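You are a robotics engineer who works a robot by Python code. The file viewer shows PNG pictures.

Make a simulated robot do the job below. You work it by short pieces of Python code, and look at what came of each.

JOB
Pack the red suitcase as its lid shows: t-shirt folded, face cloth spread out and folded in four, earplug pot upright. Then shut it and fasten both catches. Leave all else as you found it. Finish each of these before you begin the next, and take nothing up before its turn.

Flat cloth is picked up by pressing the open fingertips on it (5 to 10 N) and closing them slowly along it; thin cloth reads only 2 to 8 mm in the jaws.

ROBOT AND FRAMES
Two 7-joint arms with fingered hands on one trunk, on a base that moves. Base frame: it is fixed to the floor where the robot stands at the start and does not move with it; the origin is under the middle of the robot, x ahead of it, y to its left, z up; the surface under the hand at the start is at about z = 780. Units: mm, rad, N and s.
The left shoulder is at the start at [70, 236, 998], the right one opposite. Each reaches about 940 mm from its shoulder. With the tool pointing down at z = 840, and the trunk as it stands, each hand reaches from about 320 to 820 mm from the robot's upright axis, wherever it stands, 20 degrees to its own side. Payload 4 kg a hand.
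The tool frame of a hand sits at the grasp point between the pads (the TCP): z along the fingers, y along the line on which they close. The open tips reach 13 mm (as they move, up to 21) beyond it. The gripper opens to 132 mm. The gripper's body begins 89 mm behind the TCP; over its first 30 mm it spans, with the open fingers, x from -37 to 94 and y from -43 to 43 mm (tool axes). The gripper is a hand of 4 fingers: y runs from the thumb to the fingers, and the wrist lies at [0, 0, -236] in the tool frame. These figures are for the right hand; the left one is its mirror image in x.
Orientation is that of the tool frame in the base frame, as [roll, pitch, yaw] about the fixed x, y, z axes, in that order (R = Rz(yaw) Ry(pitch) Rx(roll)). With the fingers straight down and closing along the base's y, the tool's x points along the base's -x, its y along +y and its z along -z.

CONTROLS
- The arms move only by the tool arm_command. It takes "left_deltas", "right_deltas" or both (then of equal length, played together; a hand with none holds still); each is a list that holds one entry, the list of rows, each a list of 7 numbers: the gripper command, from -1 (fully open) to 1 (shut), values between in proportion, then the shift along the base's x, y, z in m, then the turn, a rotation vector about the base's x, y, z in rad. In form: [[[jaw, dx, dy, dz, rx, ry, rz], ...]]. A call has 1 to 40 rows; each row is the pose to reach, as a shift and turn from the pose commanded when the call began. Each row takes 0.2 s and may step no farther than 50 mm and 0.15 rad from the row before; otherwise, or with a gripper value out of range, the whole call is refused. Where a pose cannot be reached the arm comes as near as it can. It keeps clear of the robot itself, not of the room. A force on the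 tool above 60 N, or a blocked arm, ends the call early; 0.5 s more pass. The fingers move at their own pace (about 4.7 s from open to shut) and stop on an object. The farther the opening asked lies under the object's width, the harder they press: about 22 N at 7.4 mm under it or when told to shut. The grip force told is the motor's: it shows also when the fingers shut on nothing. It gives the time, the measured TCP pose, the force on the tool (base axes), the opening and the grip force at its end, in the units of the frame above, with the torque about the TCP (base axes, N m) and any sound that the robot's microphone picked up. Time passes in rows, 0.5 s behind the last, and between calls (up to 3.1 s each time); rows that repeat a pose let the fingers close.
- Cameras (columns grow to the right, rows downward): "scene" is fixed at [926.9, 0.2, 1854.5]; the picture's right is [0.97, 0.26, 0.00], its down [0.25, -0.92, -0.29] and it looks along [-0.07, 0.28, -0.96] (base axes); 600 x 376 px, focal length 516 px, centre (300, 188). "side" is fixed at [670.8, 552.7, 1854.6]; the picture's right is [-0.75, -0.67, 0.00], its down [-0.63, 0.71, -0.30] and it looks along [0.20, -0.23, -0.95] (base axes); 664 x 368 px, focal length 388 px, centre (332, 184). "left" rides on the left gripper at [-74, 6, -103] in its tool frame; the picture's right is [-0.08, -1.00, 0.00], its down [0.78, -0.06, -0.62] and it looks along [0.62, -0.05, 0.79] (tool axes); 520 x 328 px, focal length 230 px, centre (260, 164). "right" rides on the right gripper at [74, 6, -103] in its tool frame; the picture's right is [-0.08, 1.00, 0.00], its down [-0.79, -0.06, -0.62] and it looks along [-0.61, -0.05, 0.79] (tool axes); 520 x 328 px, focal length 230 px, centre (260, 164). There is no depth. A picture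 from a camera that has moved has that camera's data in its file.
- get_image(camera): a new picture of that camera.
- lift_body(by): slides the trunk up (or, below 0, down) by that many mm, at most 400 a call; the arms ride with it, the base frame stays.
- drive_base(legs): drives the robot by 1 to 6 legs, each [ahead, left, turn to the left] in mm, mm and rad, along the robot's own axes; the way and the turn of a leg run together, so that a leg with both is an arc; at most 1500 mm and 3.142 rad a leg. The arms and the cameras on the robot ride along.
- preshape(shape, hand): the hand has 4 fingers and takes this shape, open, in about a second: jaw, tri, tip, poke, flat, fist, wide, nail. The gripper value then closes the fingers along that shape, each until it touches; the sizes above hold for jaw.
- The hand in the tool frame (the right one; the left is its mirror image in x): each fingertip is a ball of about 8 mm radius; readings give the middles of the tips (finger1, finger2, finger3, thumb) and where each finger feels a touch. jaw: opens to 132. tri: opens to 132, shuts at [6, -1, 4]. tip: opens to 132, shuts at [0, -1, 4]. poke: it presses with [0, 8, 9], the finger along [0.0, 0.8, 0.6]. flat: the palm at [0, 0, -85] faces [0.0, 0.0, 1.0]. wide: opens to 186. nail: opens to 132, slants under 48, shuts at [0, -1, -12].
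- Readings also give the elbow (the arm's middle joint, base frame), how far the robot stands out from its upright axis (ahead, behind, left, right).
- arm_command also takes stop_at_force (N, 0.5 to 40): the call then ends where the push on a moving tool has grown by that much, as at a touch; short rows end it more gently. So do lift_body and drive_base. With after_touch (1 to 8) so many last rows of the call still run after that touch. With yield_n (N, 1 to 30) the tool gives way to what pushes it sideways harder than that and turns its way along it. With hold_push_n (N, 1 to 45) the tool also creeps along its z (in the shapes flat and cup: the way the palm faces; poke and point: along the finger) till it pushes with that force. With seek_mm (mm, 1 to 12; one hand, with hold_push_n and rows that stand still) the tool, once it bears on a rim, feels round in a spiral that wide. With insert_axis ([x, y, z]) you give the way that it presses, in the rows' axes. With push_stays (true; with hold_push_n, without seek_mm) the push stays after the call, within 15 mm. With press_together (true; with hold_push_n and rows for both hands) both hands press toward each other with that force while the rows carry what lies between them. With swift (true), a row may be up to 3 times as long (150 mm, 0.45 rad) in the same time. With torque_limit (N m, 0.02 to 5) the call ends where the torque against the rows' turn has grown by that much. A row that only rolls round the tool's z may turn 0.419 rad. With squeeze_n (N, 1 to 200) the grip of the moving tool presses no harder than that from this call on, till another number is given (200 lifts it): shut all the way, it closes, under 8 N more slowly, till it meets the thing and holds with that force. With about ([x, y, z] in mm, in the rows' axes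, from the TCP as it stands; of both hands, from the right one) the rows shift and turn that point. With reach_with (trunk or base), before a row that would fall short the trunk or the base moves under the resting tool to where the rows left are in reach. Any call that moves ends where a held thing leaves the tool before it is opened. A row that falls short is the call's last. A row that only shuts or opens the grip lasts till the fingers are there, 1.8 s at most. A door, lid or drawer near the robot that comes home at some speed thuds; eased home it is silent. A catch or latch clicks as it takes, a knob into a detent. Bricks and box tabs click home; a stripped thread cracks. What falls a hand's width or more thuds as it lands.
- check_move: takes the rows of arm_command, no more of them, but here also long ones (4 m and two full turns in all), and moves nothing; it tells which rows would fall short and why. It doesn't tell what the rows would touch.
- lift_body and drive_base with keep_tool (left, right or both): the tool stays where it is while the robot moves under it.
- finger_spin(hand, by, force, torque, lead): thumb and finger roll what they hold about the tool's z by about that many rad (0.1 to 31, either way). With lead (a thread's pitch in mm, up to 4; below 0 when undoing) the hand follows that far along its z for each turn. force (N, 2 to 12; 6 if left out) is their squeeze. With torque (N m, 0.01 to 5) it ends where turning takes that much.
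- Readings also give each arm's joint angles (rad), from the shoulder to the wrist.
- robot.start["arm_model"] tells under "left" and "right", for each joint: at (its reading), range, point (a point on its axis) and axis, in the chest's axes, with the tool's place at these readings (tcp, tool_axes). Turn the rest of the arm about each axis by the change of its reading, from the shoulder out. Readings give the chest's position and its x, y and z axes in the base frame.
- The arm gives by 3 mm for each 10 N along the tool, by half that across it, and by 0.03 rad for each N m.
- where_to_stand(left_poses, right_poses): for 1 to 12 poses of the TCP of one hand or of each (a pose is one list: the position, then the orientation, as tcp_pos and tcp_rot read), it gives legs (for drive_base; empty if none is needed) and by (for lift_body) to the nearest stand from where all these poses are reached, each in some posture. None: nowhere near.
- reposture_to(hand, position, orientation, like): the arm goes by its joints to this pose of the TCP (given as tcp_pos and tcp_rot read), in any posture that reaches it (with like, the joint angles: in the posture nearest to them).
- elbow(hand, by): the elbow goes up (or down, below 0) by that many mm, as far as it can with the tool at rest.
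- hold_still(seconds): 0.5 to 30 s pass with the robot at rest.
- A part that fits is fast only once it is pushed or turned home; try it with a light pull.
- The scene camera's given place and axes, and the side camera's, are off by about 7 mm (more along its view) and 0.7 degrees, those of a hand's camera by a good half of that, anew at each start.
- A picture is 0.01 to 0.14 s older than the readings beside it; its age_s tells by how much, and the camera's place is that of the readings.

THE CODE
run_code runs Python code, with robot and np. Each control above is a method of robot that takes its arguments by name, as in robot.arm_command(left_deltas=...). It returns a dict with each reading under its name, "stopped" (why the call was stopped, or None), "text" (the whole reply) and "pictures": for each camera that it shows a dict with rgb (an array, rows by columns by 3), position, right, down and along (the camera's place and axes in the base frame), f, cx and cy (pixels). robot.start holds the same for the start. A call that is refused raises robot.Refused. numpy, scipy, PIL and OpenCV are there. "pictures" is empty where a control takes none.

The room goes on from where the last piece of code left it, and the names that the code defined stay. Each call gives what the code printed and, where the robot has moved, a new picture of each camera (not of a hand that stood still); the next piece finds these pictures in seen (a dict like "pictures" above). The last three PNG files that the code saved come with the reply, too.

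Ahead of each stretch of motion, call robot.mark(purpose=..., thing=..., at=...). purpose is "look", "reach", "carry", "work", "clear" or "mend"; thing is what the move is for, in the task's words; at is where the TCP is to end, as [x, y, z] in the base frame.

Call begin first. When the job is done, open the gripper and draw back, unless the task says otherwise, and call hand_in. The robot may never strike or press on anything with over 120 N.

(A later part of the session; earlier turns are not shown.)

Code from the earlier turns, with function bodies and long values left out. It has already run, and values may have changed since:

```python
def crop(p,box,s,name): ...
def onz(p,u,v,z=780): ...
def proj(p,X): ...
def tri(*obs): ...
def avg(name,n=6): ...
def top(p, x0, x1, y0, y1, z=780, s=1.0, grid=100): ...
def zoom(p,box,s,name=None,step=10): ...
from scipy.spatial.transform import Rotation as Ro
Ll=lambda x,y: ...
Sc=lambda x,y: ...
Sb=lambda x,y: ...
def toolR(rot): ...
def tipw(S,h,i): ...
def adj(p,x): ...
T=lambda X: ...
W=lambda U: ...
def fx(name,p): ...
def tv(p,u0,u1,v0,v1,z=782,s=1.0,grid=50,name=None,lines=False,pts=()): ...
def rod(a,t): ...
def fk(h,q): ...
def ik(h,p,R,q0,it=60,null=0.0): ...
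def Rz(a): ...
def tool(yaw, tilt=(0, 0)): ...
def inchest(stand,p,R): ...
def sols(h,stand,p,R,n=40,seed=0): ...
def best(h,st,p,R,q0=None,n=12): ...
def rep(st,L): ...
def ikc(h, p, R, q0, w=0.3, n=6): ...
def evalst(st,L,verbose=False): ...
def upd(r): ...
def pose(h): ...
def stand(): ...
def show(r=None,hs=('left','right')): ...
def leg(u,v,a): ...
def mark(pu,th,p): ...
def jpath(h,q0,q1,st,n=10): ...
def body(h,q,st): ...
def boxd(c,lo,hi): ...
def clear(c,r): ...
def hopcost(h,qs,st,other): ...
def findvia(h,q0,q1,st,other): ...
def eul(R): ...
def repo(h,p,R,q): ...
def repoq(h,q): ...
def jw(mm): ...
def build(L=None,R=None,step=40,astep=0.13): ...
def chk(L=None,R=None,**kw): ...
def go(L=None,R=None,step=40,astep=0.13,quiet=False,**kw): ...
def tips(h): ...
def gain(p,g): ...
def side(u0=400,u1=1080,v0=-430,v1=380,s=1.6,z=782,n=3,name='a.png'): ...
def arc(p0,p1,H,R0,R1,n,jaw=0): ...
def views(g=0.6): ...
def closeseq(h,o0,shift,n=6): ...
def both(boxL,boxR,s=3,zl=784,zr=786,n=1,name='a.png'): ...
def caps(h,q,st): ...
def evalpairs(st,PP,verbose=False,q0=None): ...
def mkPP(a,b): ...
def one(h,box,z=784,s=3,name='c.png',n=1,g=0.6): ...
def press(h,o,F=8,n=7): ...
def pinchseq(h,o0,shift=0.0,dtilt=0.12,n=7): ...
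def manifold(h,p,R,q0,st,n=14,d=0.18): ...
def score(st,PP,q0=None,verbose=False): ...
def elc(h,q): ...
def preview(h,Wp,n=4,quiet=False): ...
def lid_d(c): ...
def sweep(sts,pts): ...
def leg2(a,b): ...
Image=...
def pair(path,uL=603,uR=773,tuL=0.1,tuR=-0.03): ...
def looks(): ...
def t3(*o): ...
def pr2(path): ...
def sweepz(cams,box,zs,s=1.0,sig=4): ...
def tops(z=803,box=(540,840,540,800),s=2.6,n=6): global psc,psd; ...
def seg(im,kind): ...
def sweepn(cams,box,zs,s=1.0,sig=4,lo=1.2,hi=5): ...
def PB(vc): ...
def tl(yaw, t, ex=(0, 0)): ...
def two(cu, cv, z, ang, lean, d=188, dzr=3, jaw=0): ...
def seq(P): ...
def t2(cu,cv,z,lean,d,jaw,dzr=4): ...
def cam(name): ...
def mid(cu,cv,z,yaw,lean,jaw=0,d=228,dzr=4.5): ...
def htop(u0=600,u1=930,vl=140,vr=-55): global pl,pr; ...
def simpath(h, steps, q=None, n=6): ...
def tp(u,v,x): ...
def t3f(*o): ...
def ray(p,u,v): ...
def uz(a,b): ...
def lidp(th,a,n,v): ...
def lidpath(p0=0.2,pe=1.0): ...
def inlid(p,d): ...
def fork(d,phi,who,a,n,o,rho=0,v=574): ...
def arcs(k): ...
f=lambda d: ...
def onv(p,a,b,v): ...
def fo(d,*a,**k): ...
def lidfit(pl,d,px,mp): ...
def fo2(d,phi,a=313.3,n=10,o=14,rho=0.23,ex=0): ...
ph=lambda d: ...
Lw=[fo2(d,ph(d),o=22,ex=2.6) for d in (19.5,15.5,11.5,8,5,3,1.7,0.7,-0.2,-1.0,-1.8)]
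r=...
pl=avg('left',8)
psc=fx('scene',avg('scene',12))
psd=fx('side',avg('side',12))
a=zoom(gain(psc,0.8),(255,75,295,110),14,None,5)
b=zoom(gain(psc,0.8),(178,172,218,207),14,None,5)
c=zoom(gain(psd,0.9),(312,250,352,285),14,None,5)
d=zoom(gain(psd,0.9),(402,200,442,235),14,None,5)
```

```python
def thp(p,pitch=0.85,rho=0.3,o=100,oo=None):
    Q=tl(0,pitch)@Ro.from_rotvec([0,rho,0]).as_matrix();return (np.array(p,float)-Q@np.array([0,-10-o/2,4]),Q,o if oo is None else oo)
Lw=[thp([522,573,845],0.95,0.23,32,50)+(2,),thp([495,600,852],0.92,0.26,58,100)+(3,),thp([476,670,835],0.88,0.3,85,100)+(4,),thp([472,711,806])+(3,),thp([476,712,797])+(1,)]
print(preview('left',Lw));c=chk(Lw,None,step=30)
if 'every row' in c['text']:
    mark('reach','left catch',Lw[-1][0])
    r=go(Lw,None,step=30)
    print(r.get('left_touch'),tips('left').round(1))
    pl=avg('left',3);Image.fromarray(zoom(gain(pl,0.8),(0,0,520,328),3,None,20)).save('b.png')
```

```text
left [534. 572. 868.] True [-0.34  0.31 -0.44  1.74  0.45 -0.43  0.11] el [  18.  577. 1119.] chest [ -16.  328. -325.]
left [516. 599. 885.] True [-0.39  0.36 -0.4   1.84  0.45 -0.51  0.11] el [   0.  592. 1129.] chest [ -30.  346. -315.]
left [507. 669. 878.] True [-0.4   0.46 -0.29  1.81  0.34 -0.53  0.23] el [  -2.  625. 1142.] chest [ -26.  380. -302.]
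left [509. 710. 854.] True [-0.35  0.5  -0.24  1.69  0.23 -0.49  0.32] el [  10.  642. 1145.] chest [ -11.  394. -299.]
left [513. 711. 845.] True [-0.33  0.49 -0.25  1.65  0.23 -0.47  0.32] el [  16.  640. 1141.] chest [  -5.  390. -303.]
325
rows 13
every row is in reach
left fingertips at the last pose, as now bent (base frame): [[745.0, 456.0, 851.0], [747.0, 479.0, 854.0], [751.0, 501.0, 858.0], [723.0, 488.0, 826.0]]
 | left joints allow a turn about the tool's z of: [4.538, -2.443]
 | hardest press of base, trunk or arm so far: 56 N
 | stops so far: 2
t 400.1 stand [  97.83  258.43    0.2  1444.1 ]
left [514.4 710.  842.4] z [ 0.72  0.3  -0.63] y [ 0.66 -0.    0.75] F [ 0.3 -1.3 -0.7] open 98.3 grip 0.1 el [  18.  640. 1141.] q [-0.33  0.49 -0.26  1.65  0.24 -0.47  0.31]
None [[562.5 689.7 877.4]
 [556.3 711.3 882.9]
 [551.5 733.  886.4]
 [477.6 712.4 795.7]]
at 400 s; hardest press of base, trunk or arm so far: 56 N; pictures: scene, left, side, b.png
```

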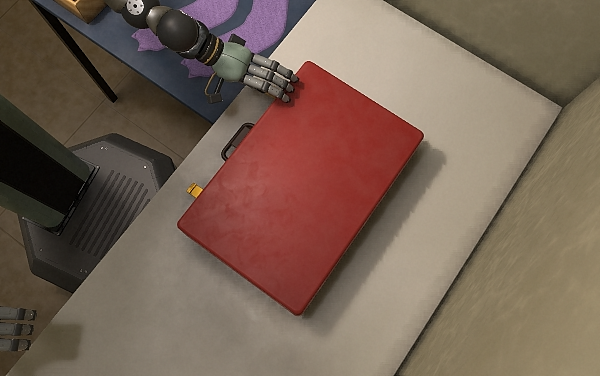

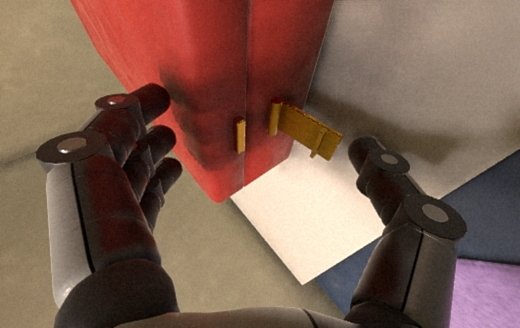

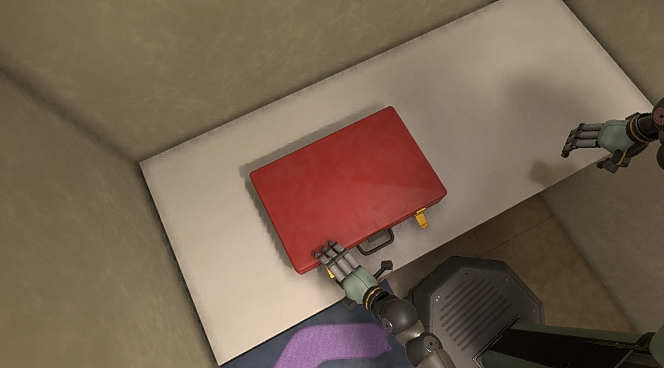

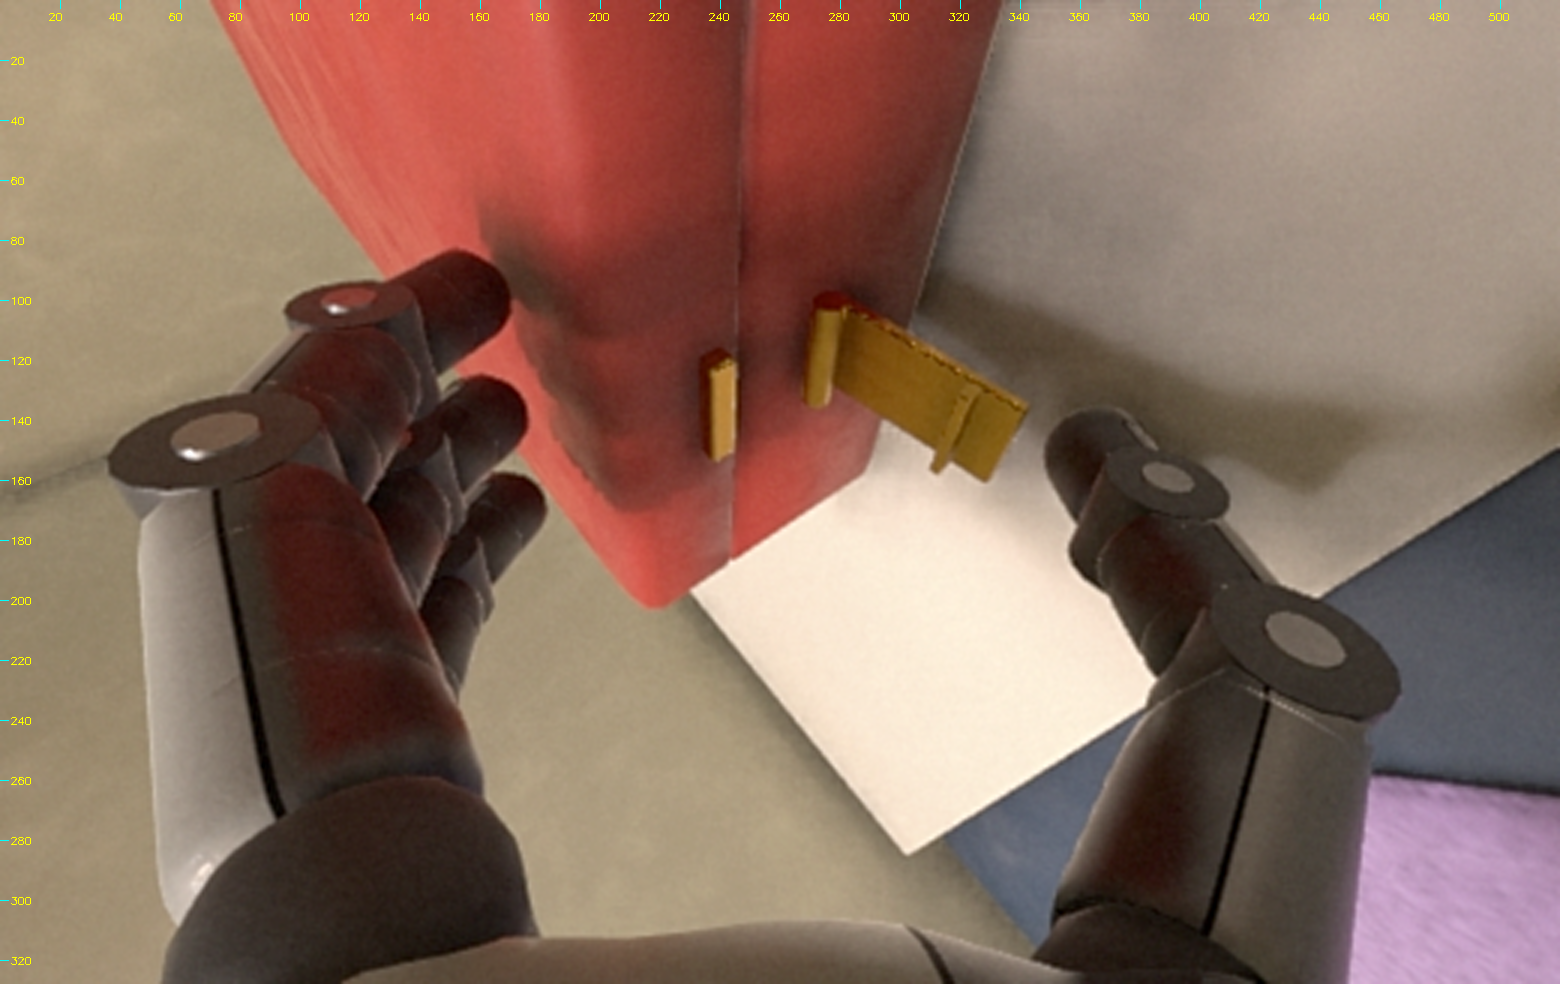

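```python
for dv in (0,3,6):
    print(dv,'hinge',onv(pl,277.5,99.5,697+dv),onv(pl,272.5,132.5,723+dv),'tip near',onv(pl,342.5,135,698+dv),'tip far',onv(pl,329,160.3,722+dv),'keeper',onv(pl,240,118.5,697+dv),onv(pl,239.5,152,723+dv))
print(proj(pl,W(tips('left'))).round(1))
```

```text
0 hinge [531.  697.  819.7] [529.5 723.  821.3] tip near [491.2 698.  809.3] tip far [491.2 722.  808.9] keeper [531.6 697.  845.9] [529.8 723.  848.1]
3 hinge [533.4 700.  817.1] [531.2 726.  819.3] tip near [492.2 701.  806.4] tip far [492.  725.  806.6] keeper [534.  700.  844.2] [531.6 726.  846.8]
6 hinge [535.7 703.  814.4] [533.  729.  817.3] tip near [493.2 704.  803.4] tip far [492.8 728.  804.2] keeper [536.4 703.  842.4] [533.3 729.  845.5]
[[151.6  98.7]
 [159.7 139.3]
 [168.5 169.2]
 [366.7 154.9]]
at 400 s; hardest press of base, trunk or arm so far: 56 N; pictures: none, as the robot has not moved
```

```python
def carc(v,rho,pitch=0.85):
    out=[thp([490,v,796],pitch,rho),thp([499,v,797.5],pitch,rho)]
    for a in (-20,-3,14,30,44,55):
        a=np.radians(a);out.append(thp([532.5-37*np.cos(a),v,818+37*np.sin(a)],pitch,rho))
    return out
Lw=carc(712,0.3);c=chk(Lw,None,step=30)
if 'every row' in c['text']:
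    mark('work','left catch',thp([521,712,851])[0])
    r=go(Lw,None,step=30);print(r.get('left_touch'),tips('left')[3].round(1))
    p1=r['pictures'].get('left') if r.get('pictures') else None
    r=go([thp([526,712,851.5])+(5,)],None,stop_at_force=12)
    print(r.get('left_touch'),tips('left')[3].round(1));print([l for l in r['text'].split('\n') if not l.startswith(('left','right','chest'))])
    pl=avg('left',3);Image.fromarray(zoom(gain(pl,0.7),(230,40,480,260),5,None,10)).save('b.png')
```

```text
rows 8
every row is in reach
left fingertips at the last pose, as now bent (base frame): [[801.0, 437.0, 932.0], [803.0, 459.0, 937.0], [806.0, 481.0, 940.0], [730.0, 486.0, 849.0]]
 | left_touch: [-, -, -, [-2.0, -52.2, 8.9]]
 | left joints allow a turn about the tool's z of: [4.538, -2.094]
 | hardest press of base, trunk or arm so far: 56 N
 | stops so far: 2
t 402.1 stand [  97.83  258.43    0.2  1444.1 ]
left [548.2 711.5 896. ] z [ 0.72  0.3  -0.63] y [ 0.66 -0.    0.75] F [-0.6 -1.8 -0.4] open 100.8 grip 0.0 el [  32.  651. 1141.] q [-0.28  0.51 -0.23  1.77  0.18 -0.62  0.32]
[None, None, None, [-2.0, -52.2, 8.9]] [511.7 713.  848.8]
 | left_touch: [-, -, -, [-2.2, -58.1, 7.9]]
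 | left joints allow a turn about the tool's z of: [4.712, -2.094]
 | heard: click
 | hardest press of base, trunk or arm so far: 56 N
 | stops so far: 2
t 403.6 stand [  97.74  258.4     0.2  1444.1 ]
left [561.1 710.8 899.2] z [ 0.72  0.29 -0.63] y [0.66 0.   0.75] F [-3.7  0.7  0.5] open 101.1 grip 0.2 el [  43.  650. 1137.] q [-0.25  0.5  -0.23  1.76  0.16 -0.65  0.32]
[None, None, None, [-2.2, -58.1, 7.9]] [521.4 711.2 849.2]
['t: 403.6', 'trunk travel left (down, up): [-924.0, 16.0]', 'robot x, y, heading: [182.5, 207.4, -0.162]', 'stands out: [600.0, 290.0, 470.0, 370.0]', 'heard: click', 'hardest press of base, trunk or arm so far: 56 N', 'stops so far: 2']
at 404 s; hardest press of base, trunk or arm so far: 56 N; pictures: scene, left, side, b.png
```

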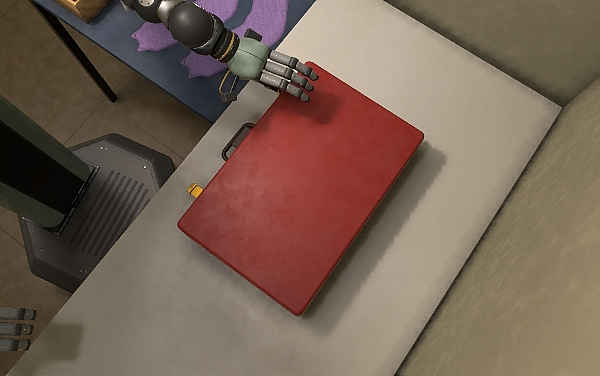

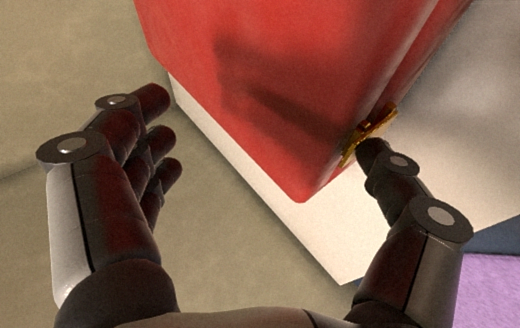

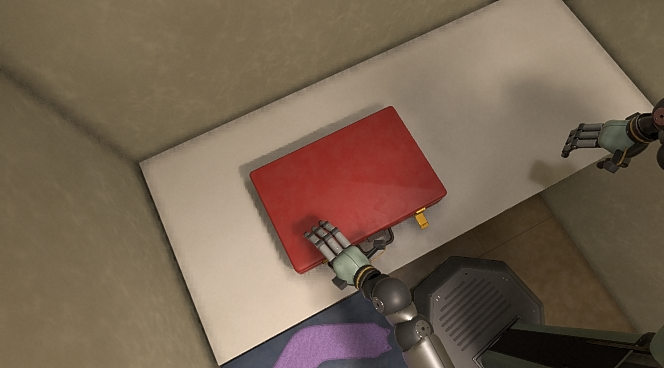

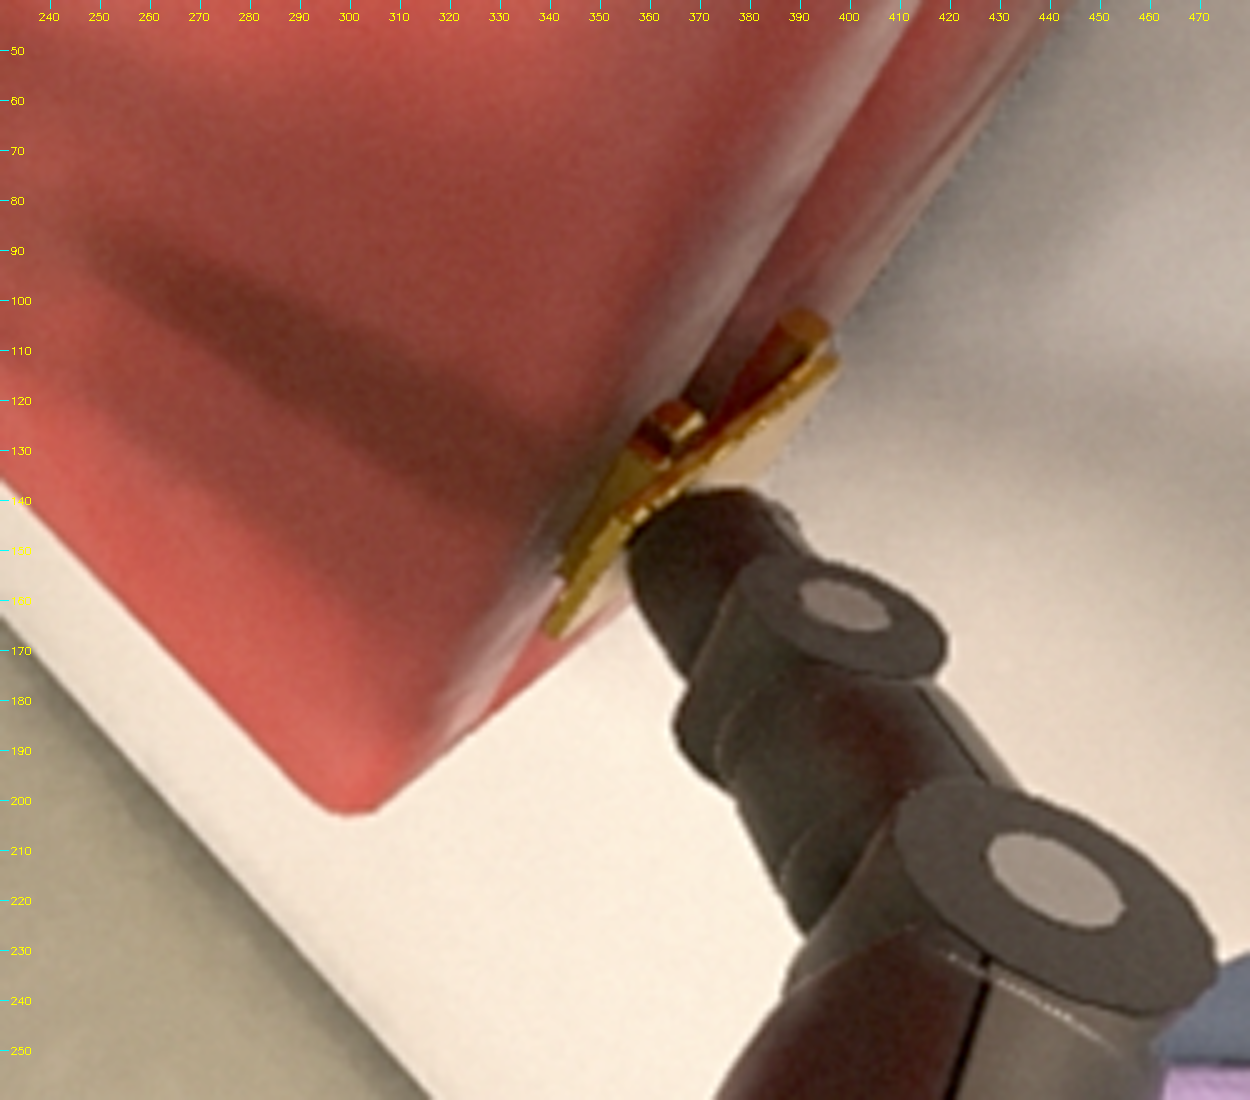

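```python
rh=0.2
Lw=[thp([500,708,852],0.85,0.3),thp([476,640,850],0.85,0.27),thp([470,500,835],0.85,0.22),thp([472,440,808],0.85,rh),thp([476,432.5,797],0.85,rh)]
print(preview('left',Lw+carc(432.5,rh)[-1:]));c=chk(Lw+carc(432.5,rh),None,step=36)
if 'every row' in c['text']:
    mark('reach','right catch',Lw[-1][0])
    r=go(Lw,None,step=36)
    print(r.get('left_touch'),tips('left').round(1))
    pl=avg('left',3);Image.fromarray(zoom(gain(pl,0.7),(180,40,440,260),5,None,10)).save('b.png')
```

```text
left [537. 707. 900.] True [-0.32  0.51 -0.22  1.8   0.19 -0.63  0.32] el [  21.  649. 1144.] chest [   2.  398. -300.]
left [513. 639. 898.] True [-0.39  0.45 -0.33  1.89  0.36 -0.64  0.19] el [   0.  622. 1140.] chest [ -24.  376. -304.]
left [507. 499. 883.] True [-0.37  0.23 -0.58  1.85  0.66 -0.58 -0.1 ] el [   9.  542. 1116.] chest [ -31.  295. -328.]
left [509. 439. 856.] True [-0.34  0.11 -0.66  1.72  0.71 -0.48 -0.13] el [  24.  504. 1109.] chest [ -24.  255. -335.]
left [513. 432. 845.] True [-0.32  0.09 -0.67  1.66  0.71 -0.46 -0.11] el [  31.  497. 1107.] chest [ -18.  247. -337.]
left [548. 432. 896.] True [-0.26  0.06 -0.67  1.77  0.77 -0.59 -0.23] el [  53.  491. 1103.] chest [   1.  237. -342.]
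237
rows 19
every row is in reach
left fingertips at the last pose, as now bent (base frame): [[701.0, 174.0, 933.0], [705.0, 196.0, 937.0], [711.0, 218.0, 939.0], [630.0, 224.0, 846.0]]
 | left joints allow a turn about the tool's z of: [6.283, -1.047]
 | hardest press of base, trunk or arm so far: 56 N
 | stops so far: 2
t 406.9 stand [  97.83  258.43    0.2  1443.7 ]
left [513.9 431.2 845.1] z [ 0.74  0.2  -0.64] y [0.66 0.   0.75] F [0.2 0.1 0.3] open 100.1 grip 0.2 el [  31.  494. 1107.] q [-0.33  0.08 -0.66  1.67  0.71 -0.45 -0.13]
None [[560.2 410.  881.9]
 [555.6 432.3 885.9]
 [552.3 454.5 887.8]
 [478.3 432.3 798.4]]
at 407 s; hardest press of base, trunk or arm so far: 56 N; pictures: scene, left, side, b.png
```

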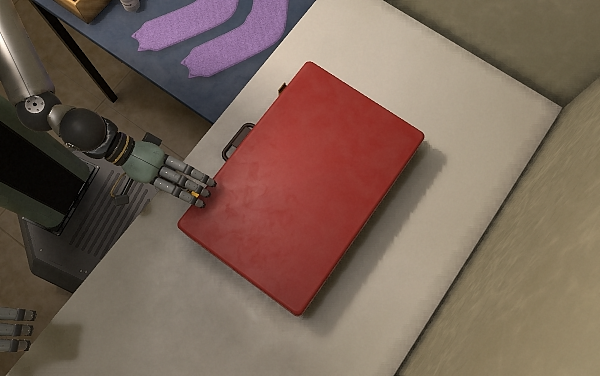

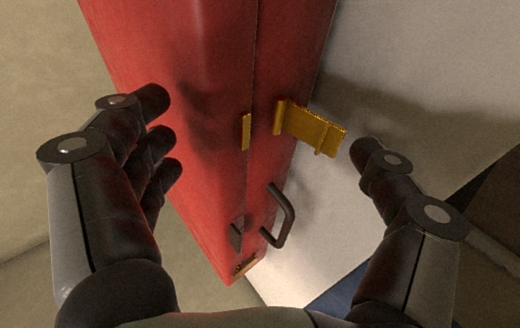

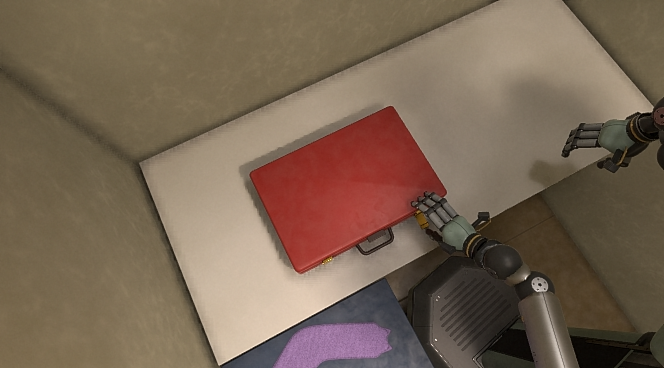

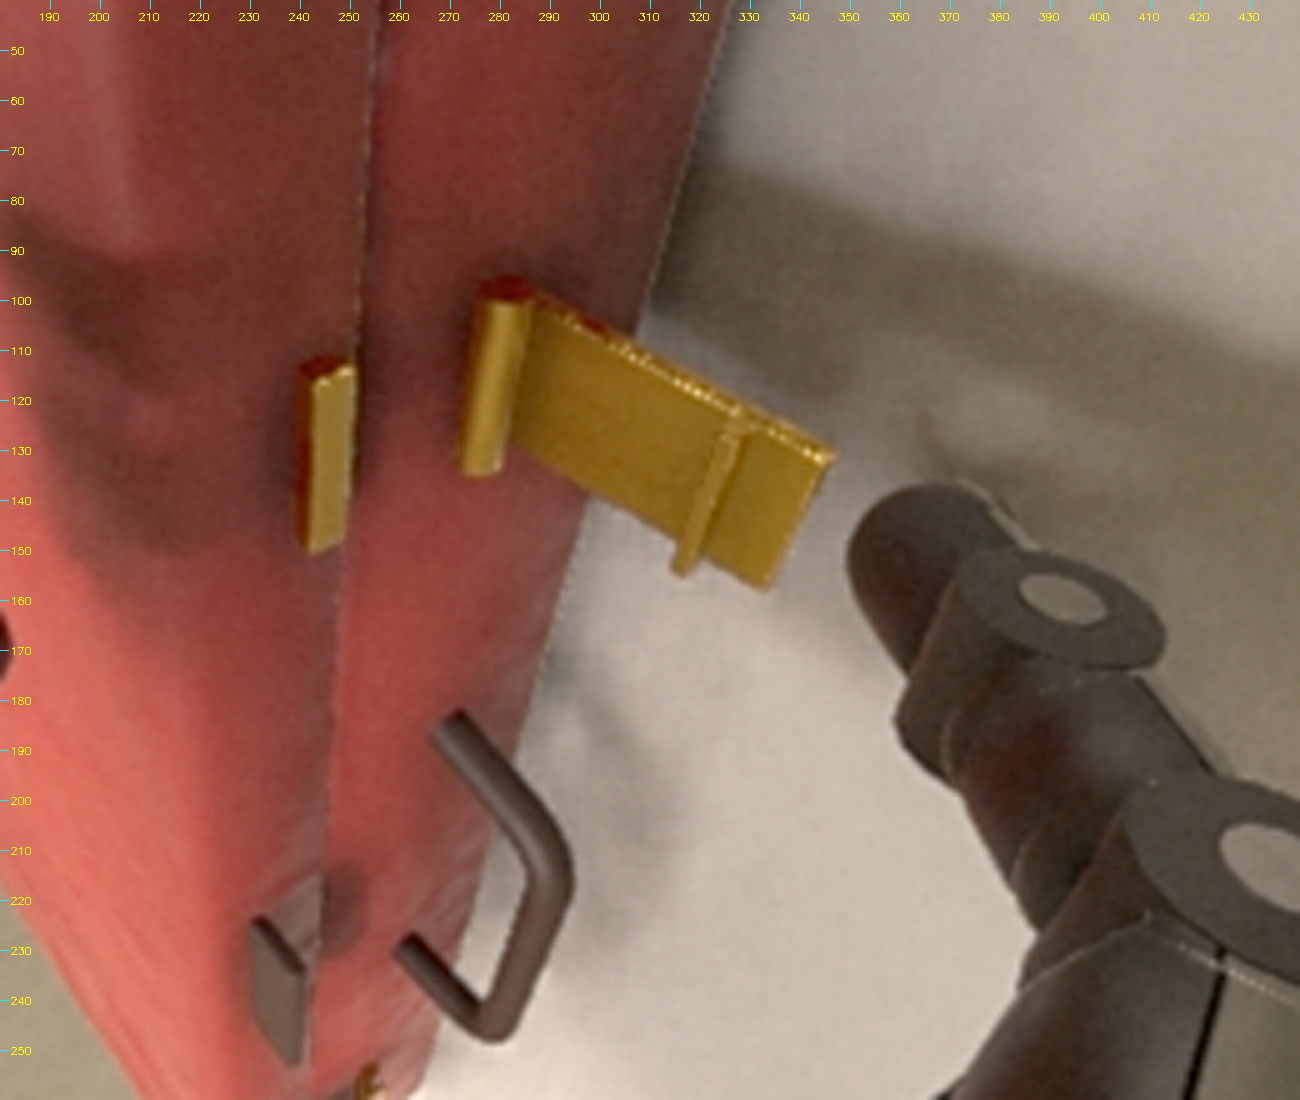

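```python
for dv in (0,3):
    print(dv,'hinge',onv(pl,281.5,97.5,417.5+dv),'tip near',onv(pl,346.5,131,418.5+dv),'tip far',onv(pl,333,158,442.5+dv),'keeper',onv(pl,245.5,113,417.5+dv))
hg=onv(pl,281.5,97.5,420.5)
if abs(hg[0]-532.5)<4 and abs(hg[2]-818)<4:
    Lw=carc(432.5,rh)
    mark('work','right catch',thp([521,432.5,851],0.85,rh)[0])
    r=go(Lw,None,step=30);print(r.get('left_touch'),tips('left')[3].round(1))
    r=go([thp([526,432.5,851.5],0.85,rh)+(5,)],None,stop_at_force=12)
    print(r.get('left_touch'),tips('left')[3].round(1));print([l for l in r['text'].split('\n') if not l.startswith(('left','right','chest'))])
    pl=avg('left',3);Image.fromarray(zoom(gain(pl,0.7),(230,40,480,280),5,None,10)).save('b.png')
```

```text
0 hinge [531.8 417.5 817.8] tip near [490.8 418.5 808.1] tip far [491.6 442.5 806.8] keeper [532.5 417.5 844.1]
3 hinge [534.8 420.5 814.5] tip near [492.1 421.5 804.5] tip far [492.7 445.5 804. ] keeper [535.4 420.5 841.8]
 | left joints allow a turn about the tool's z of: [6.283, -0.873]
 | hardest press of base, trunk or arm so far: 56 N
 | stops so far: 2
t 408.9 stand [  97.83  258.43    0.2  1444.6 ]
left [548.4 431.7 896.3] z [ 0.74  0.19 -0.64] y [ 0.66 -0.    0.75] F [-0.4  0.3  0.2] open 100.8 grip 0.1 el [  52.  493. 1103.] q [-0.27  0.07 -0.67  1.77  0.76 -0.59 -0.24]
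None [512.7 433.  849.7]
 | left_touch: [-, -, -, [-0.9, -57.4, 9.1]]
 | left joints allow a turn about the tool's z of: [6.283, -0.698]
 | heard: click
 | hardest press of base, trunk or arm so far: 56 N
 | stops so far: 2
t 410.4 stand [  97.74  258.4     0.2  1444.6 ]
left [560.2 431.5 898.8] z [ 0.73  0.2  -0.65] y [ 0.66 -0.    0.75] F [-3.8 -0.6  0.6] open 101.1 grip 0.0 el [  64.  487. 1101.] q [-0.24  0.04 -0.66  1.75  0.78 -0.61 -0.25]
[None, None, None, [-0.9, -57.4, 9.1]] [521.3 432.1 850.3]
['t: 410.4', 'trunk travel left (down, up): [-924.0, 16.0]', 'robot x, y, heading: [182.5, 207.4, -0.162]', 'stands out: [550.0, 290.0, 310.0, 370.0]', 'heard: click', 'hardest press of base, trunk or arm so far: 56 N', 'stops so far: 2']
at 410 s; hardest press of base, trunk or arm so far: 56 N; pictures: scene, left, side, b.png
```

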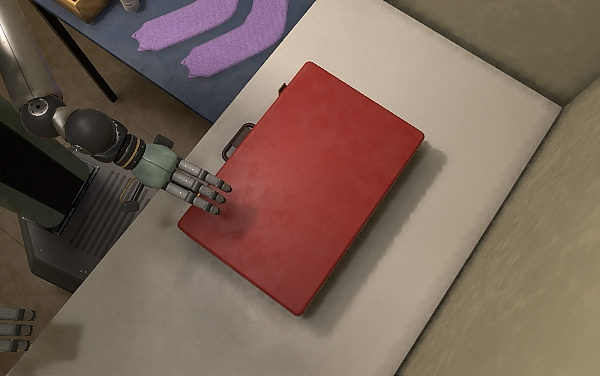

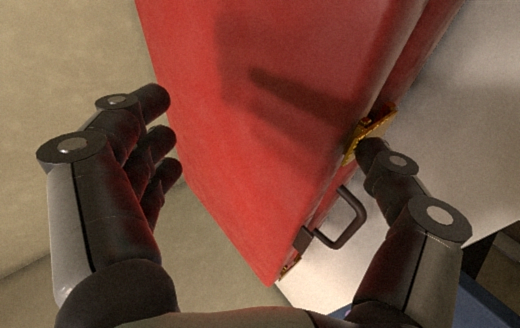

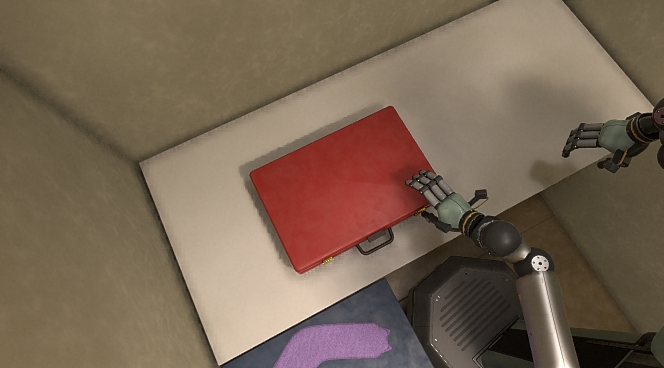

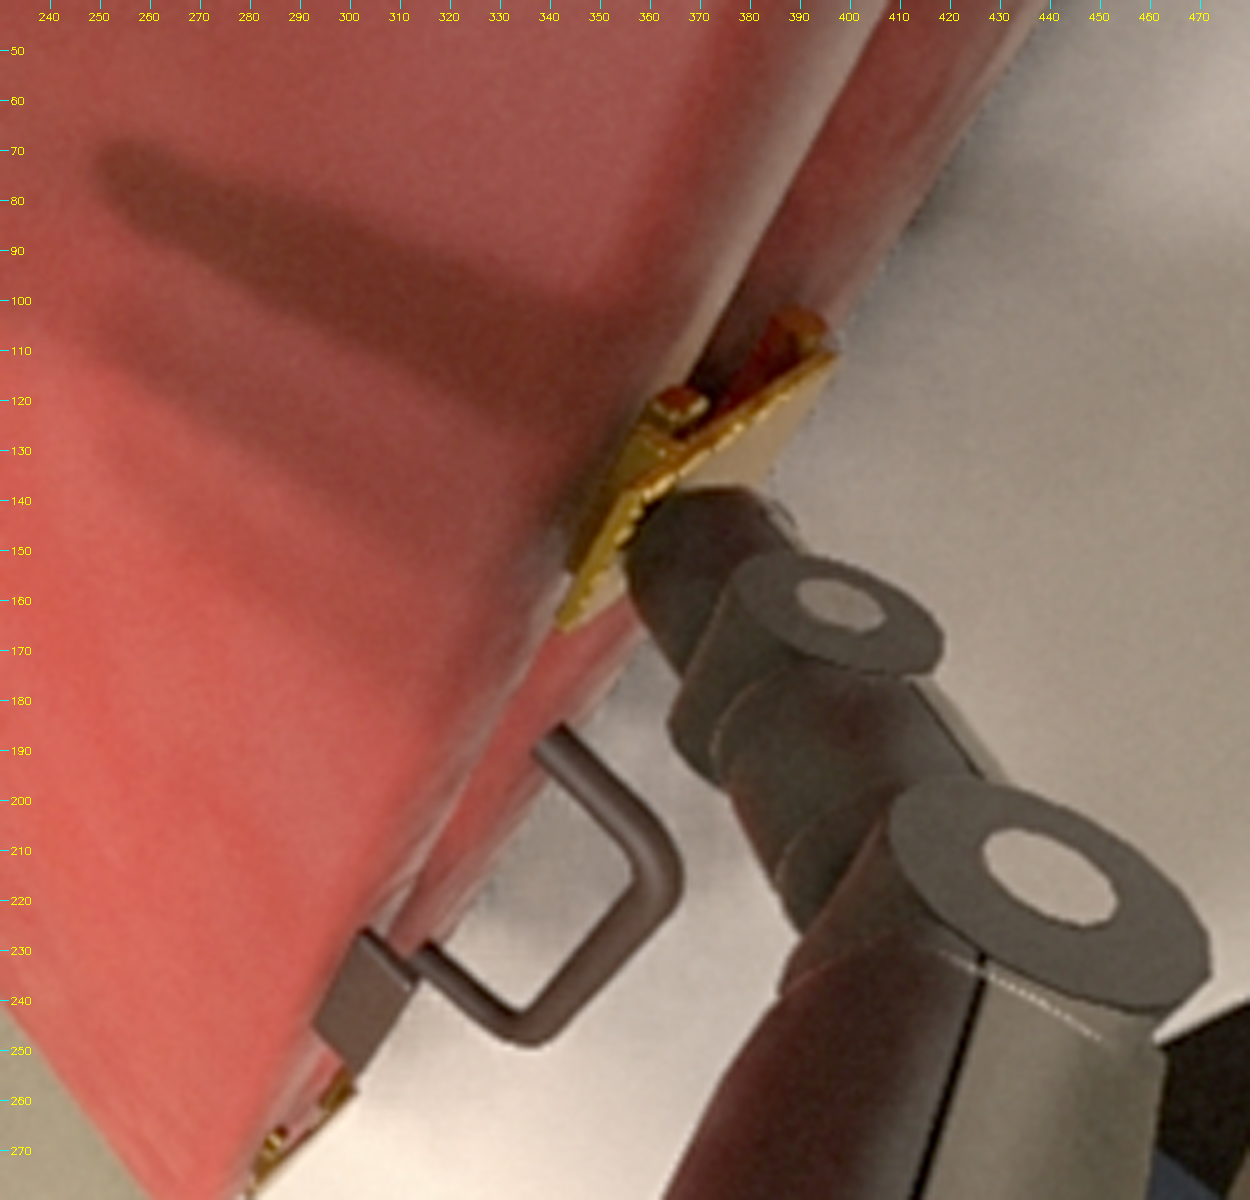

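```python
Lw=[thp([495,434,857],0.85,rh),([470,450,940],thp([0,0,0],0.75,rh)[1],120),([430,470,975],thp([0,0,0],0.65,rh)[1],130)]
print(preview('left',Lw));c=chk(Lw,None,step=36)
if 'every row' in c['text']:
    mark('clear','suitcase',Lw[-1][0])
    r=go(Lw,None,step=36);print([l for l in r['text'].split('\n') if not l.startswith(('left','right','chest'))])
    pl=avg('left',5);Image.fromarray(zoom(gain(pl,0.7),(0,0,520,328),3,None,20)).save('b.png')
    psd=fx('side',avg('side',8));Image.fromarray(zoom(gain(psd,0.8),(280,170,460,300),7,None,20)).save('a.png')
    s0=robot.start['pictures'];Image.fromarray(np.hstack([s0['scene']['rgb'],avg('scene',4)['rgb']])).resize((1800,564)).save('c.png')
```

```text
left [532. 433. 905.] True [-0.31  0.08 -0.68  1.83  0.79 -0.59 -0.26] el [  37.  494. 1106.] chest [ -13.  243. -338.]
left [470. 450. 940.] True [-0.43  0.13 -0.7   2.08  0.95 -0.73 -0.47] el [  -6.  501. 1120.] chest [ -55.  258. -325.]
left [430. 470. 975.] True [-0.49  0.09 -0.69  2.27  1.17 -0.85 -0.8 ] el [ -23.  486. 1126.] chest [ -73.  247. -318.]
233
rows 6
every row is in reach
left fingertips at the last pose, as now bent (base frame): [[612.0, 249.0, 1002.0], [616.0, 272.0, 1006.0], [622.0, 294.0, 1009.0], [525.0, 305.0, 934.0]]
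 | left joints allow a turn about the tool's z of: [2.269, -1.571]
 | hardest press of base, trunk or arm so far: 56 N
 | stops so far: 2
t 412.1 stand [  97.83  258.43    0.2  1444.5 ]
left [431.5 469.9 974.8] z [ 0.6   0.2  -0.78] y [0.79 0.   0.61] F [0.4 0.6 0.3] open 129.3 grip 0.1 el [ -25.  486. 1127.] q [-0.5   0.09 -0.68  2.28  1.15 -0.84 -0.78]
['t: 412.1', 'trunk travel left (down, up): [-924.0, 16.0]', 'robot x, y, heading: [182.6, 207.4, -0.162]', 'stands out: [450.0, 290.0, 320.0, 370.0]', 'hardest press of base, trunk or arm so far: 56 N', 'stops so far: 2']
at 412 s; hardest press of base, trunk or arm so far: 56 N; pictures: scene, left, side, b.png, a.png, c.png
```

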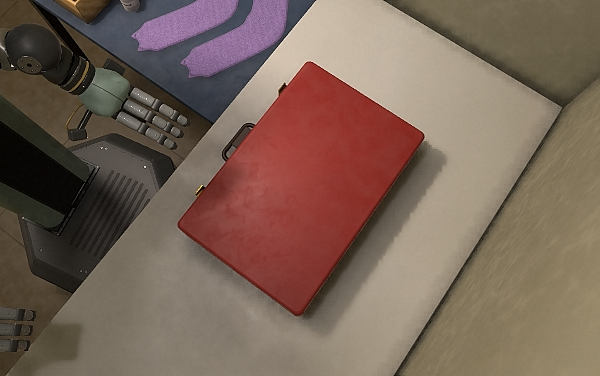

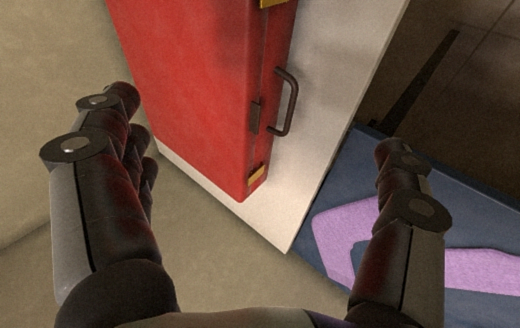

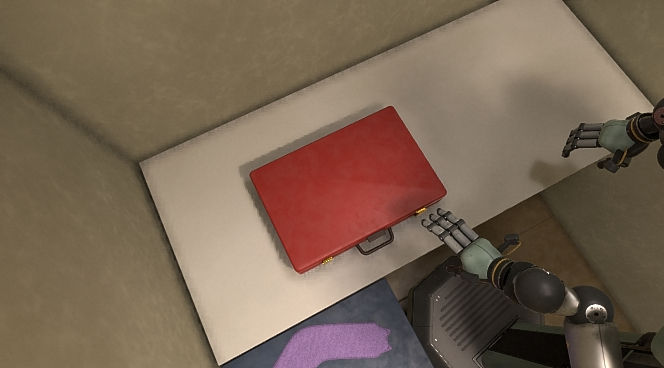

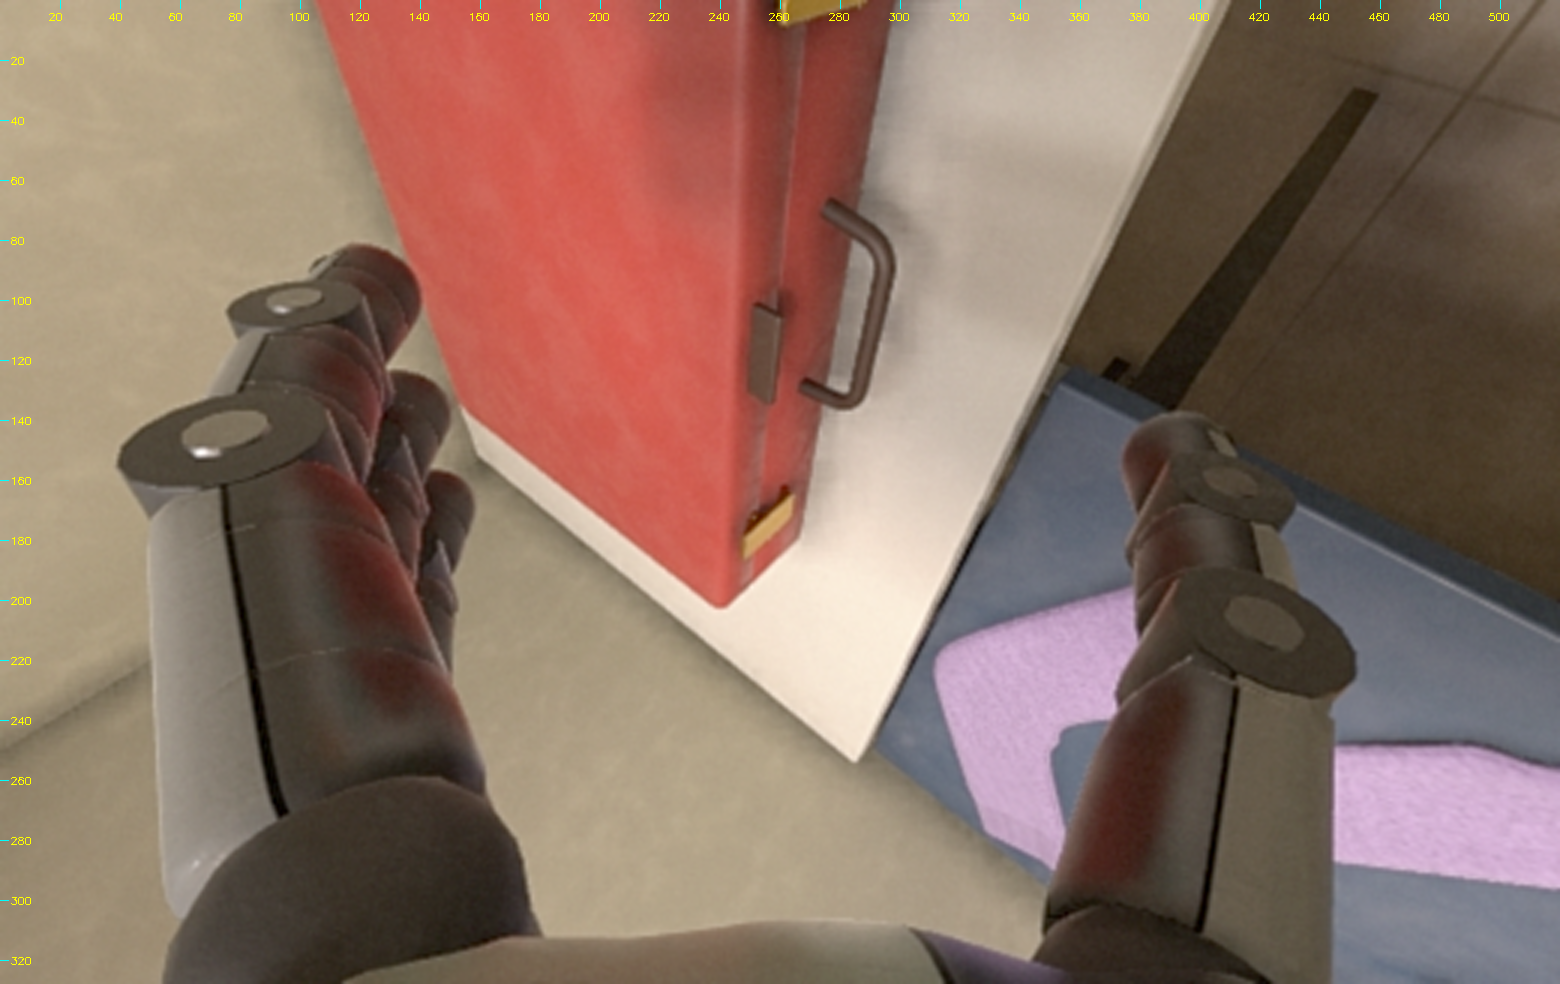

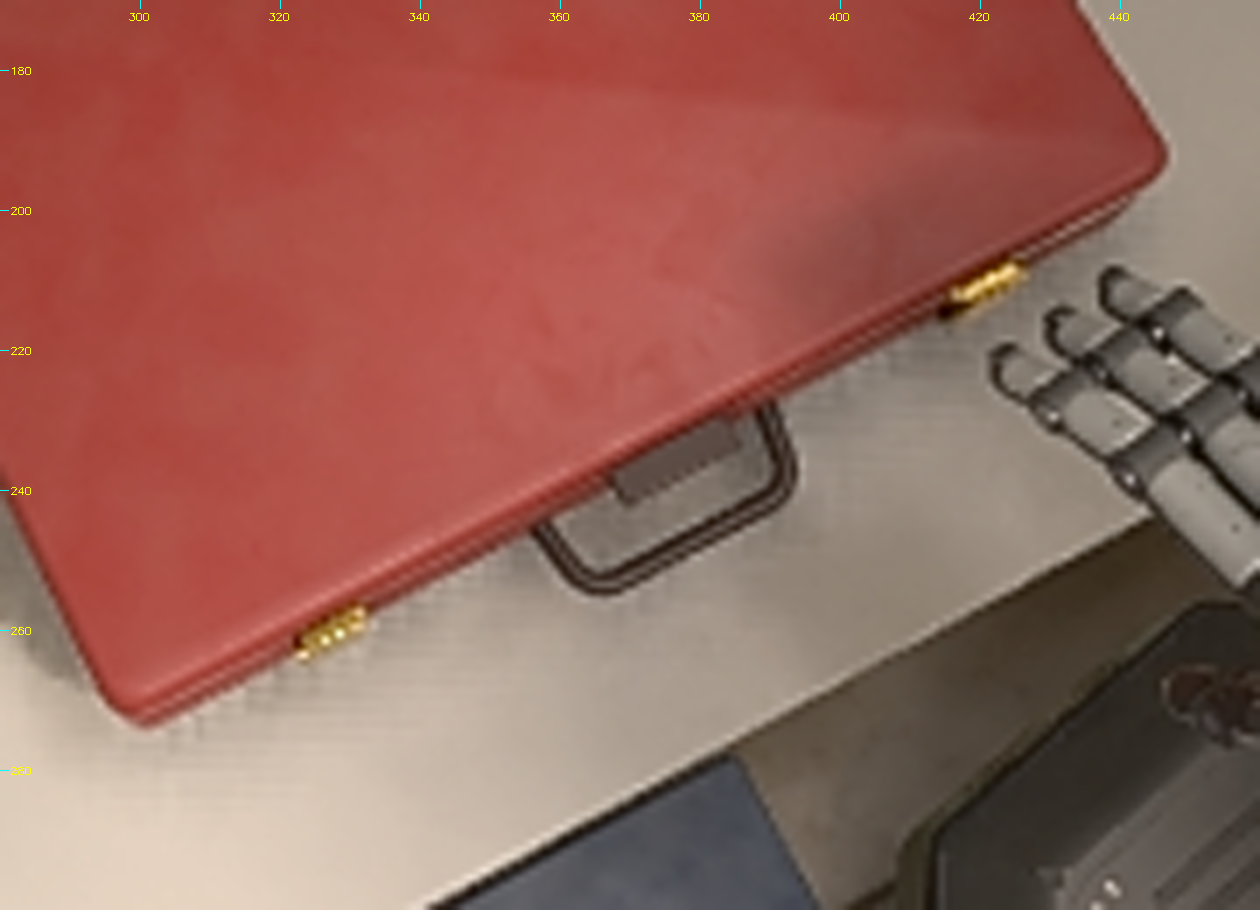

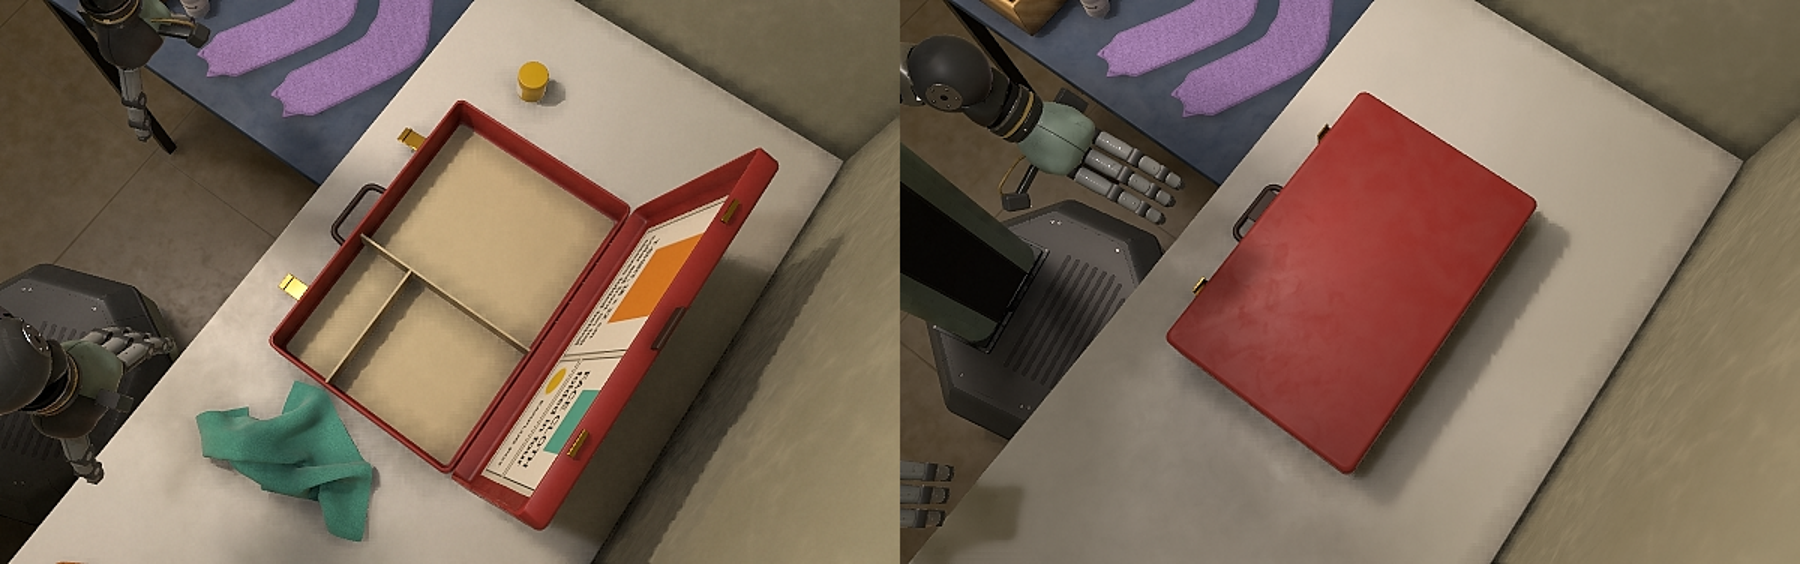

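Request:
hand_in()

```text
Handed in.
```

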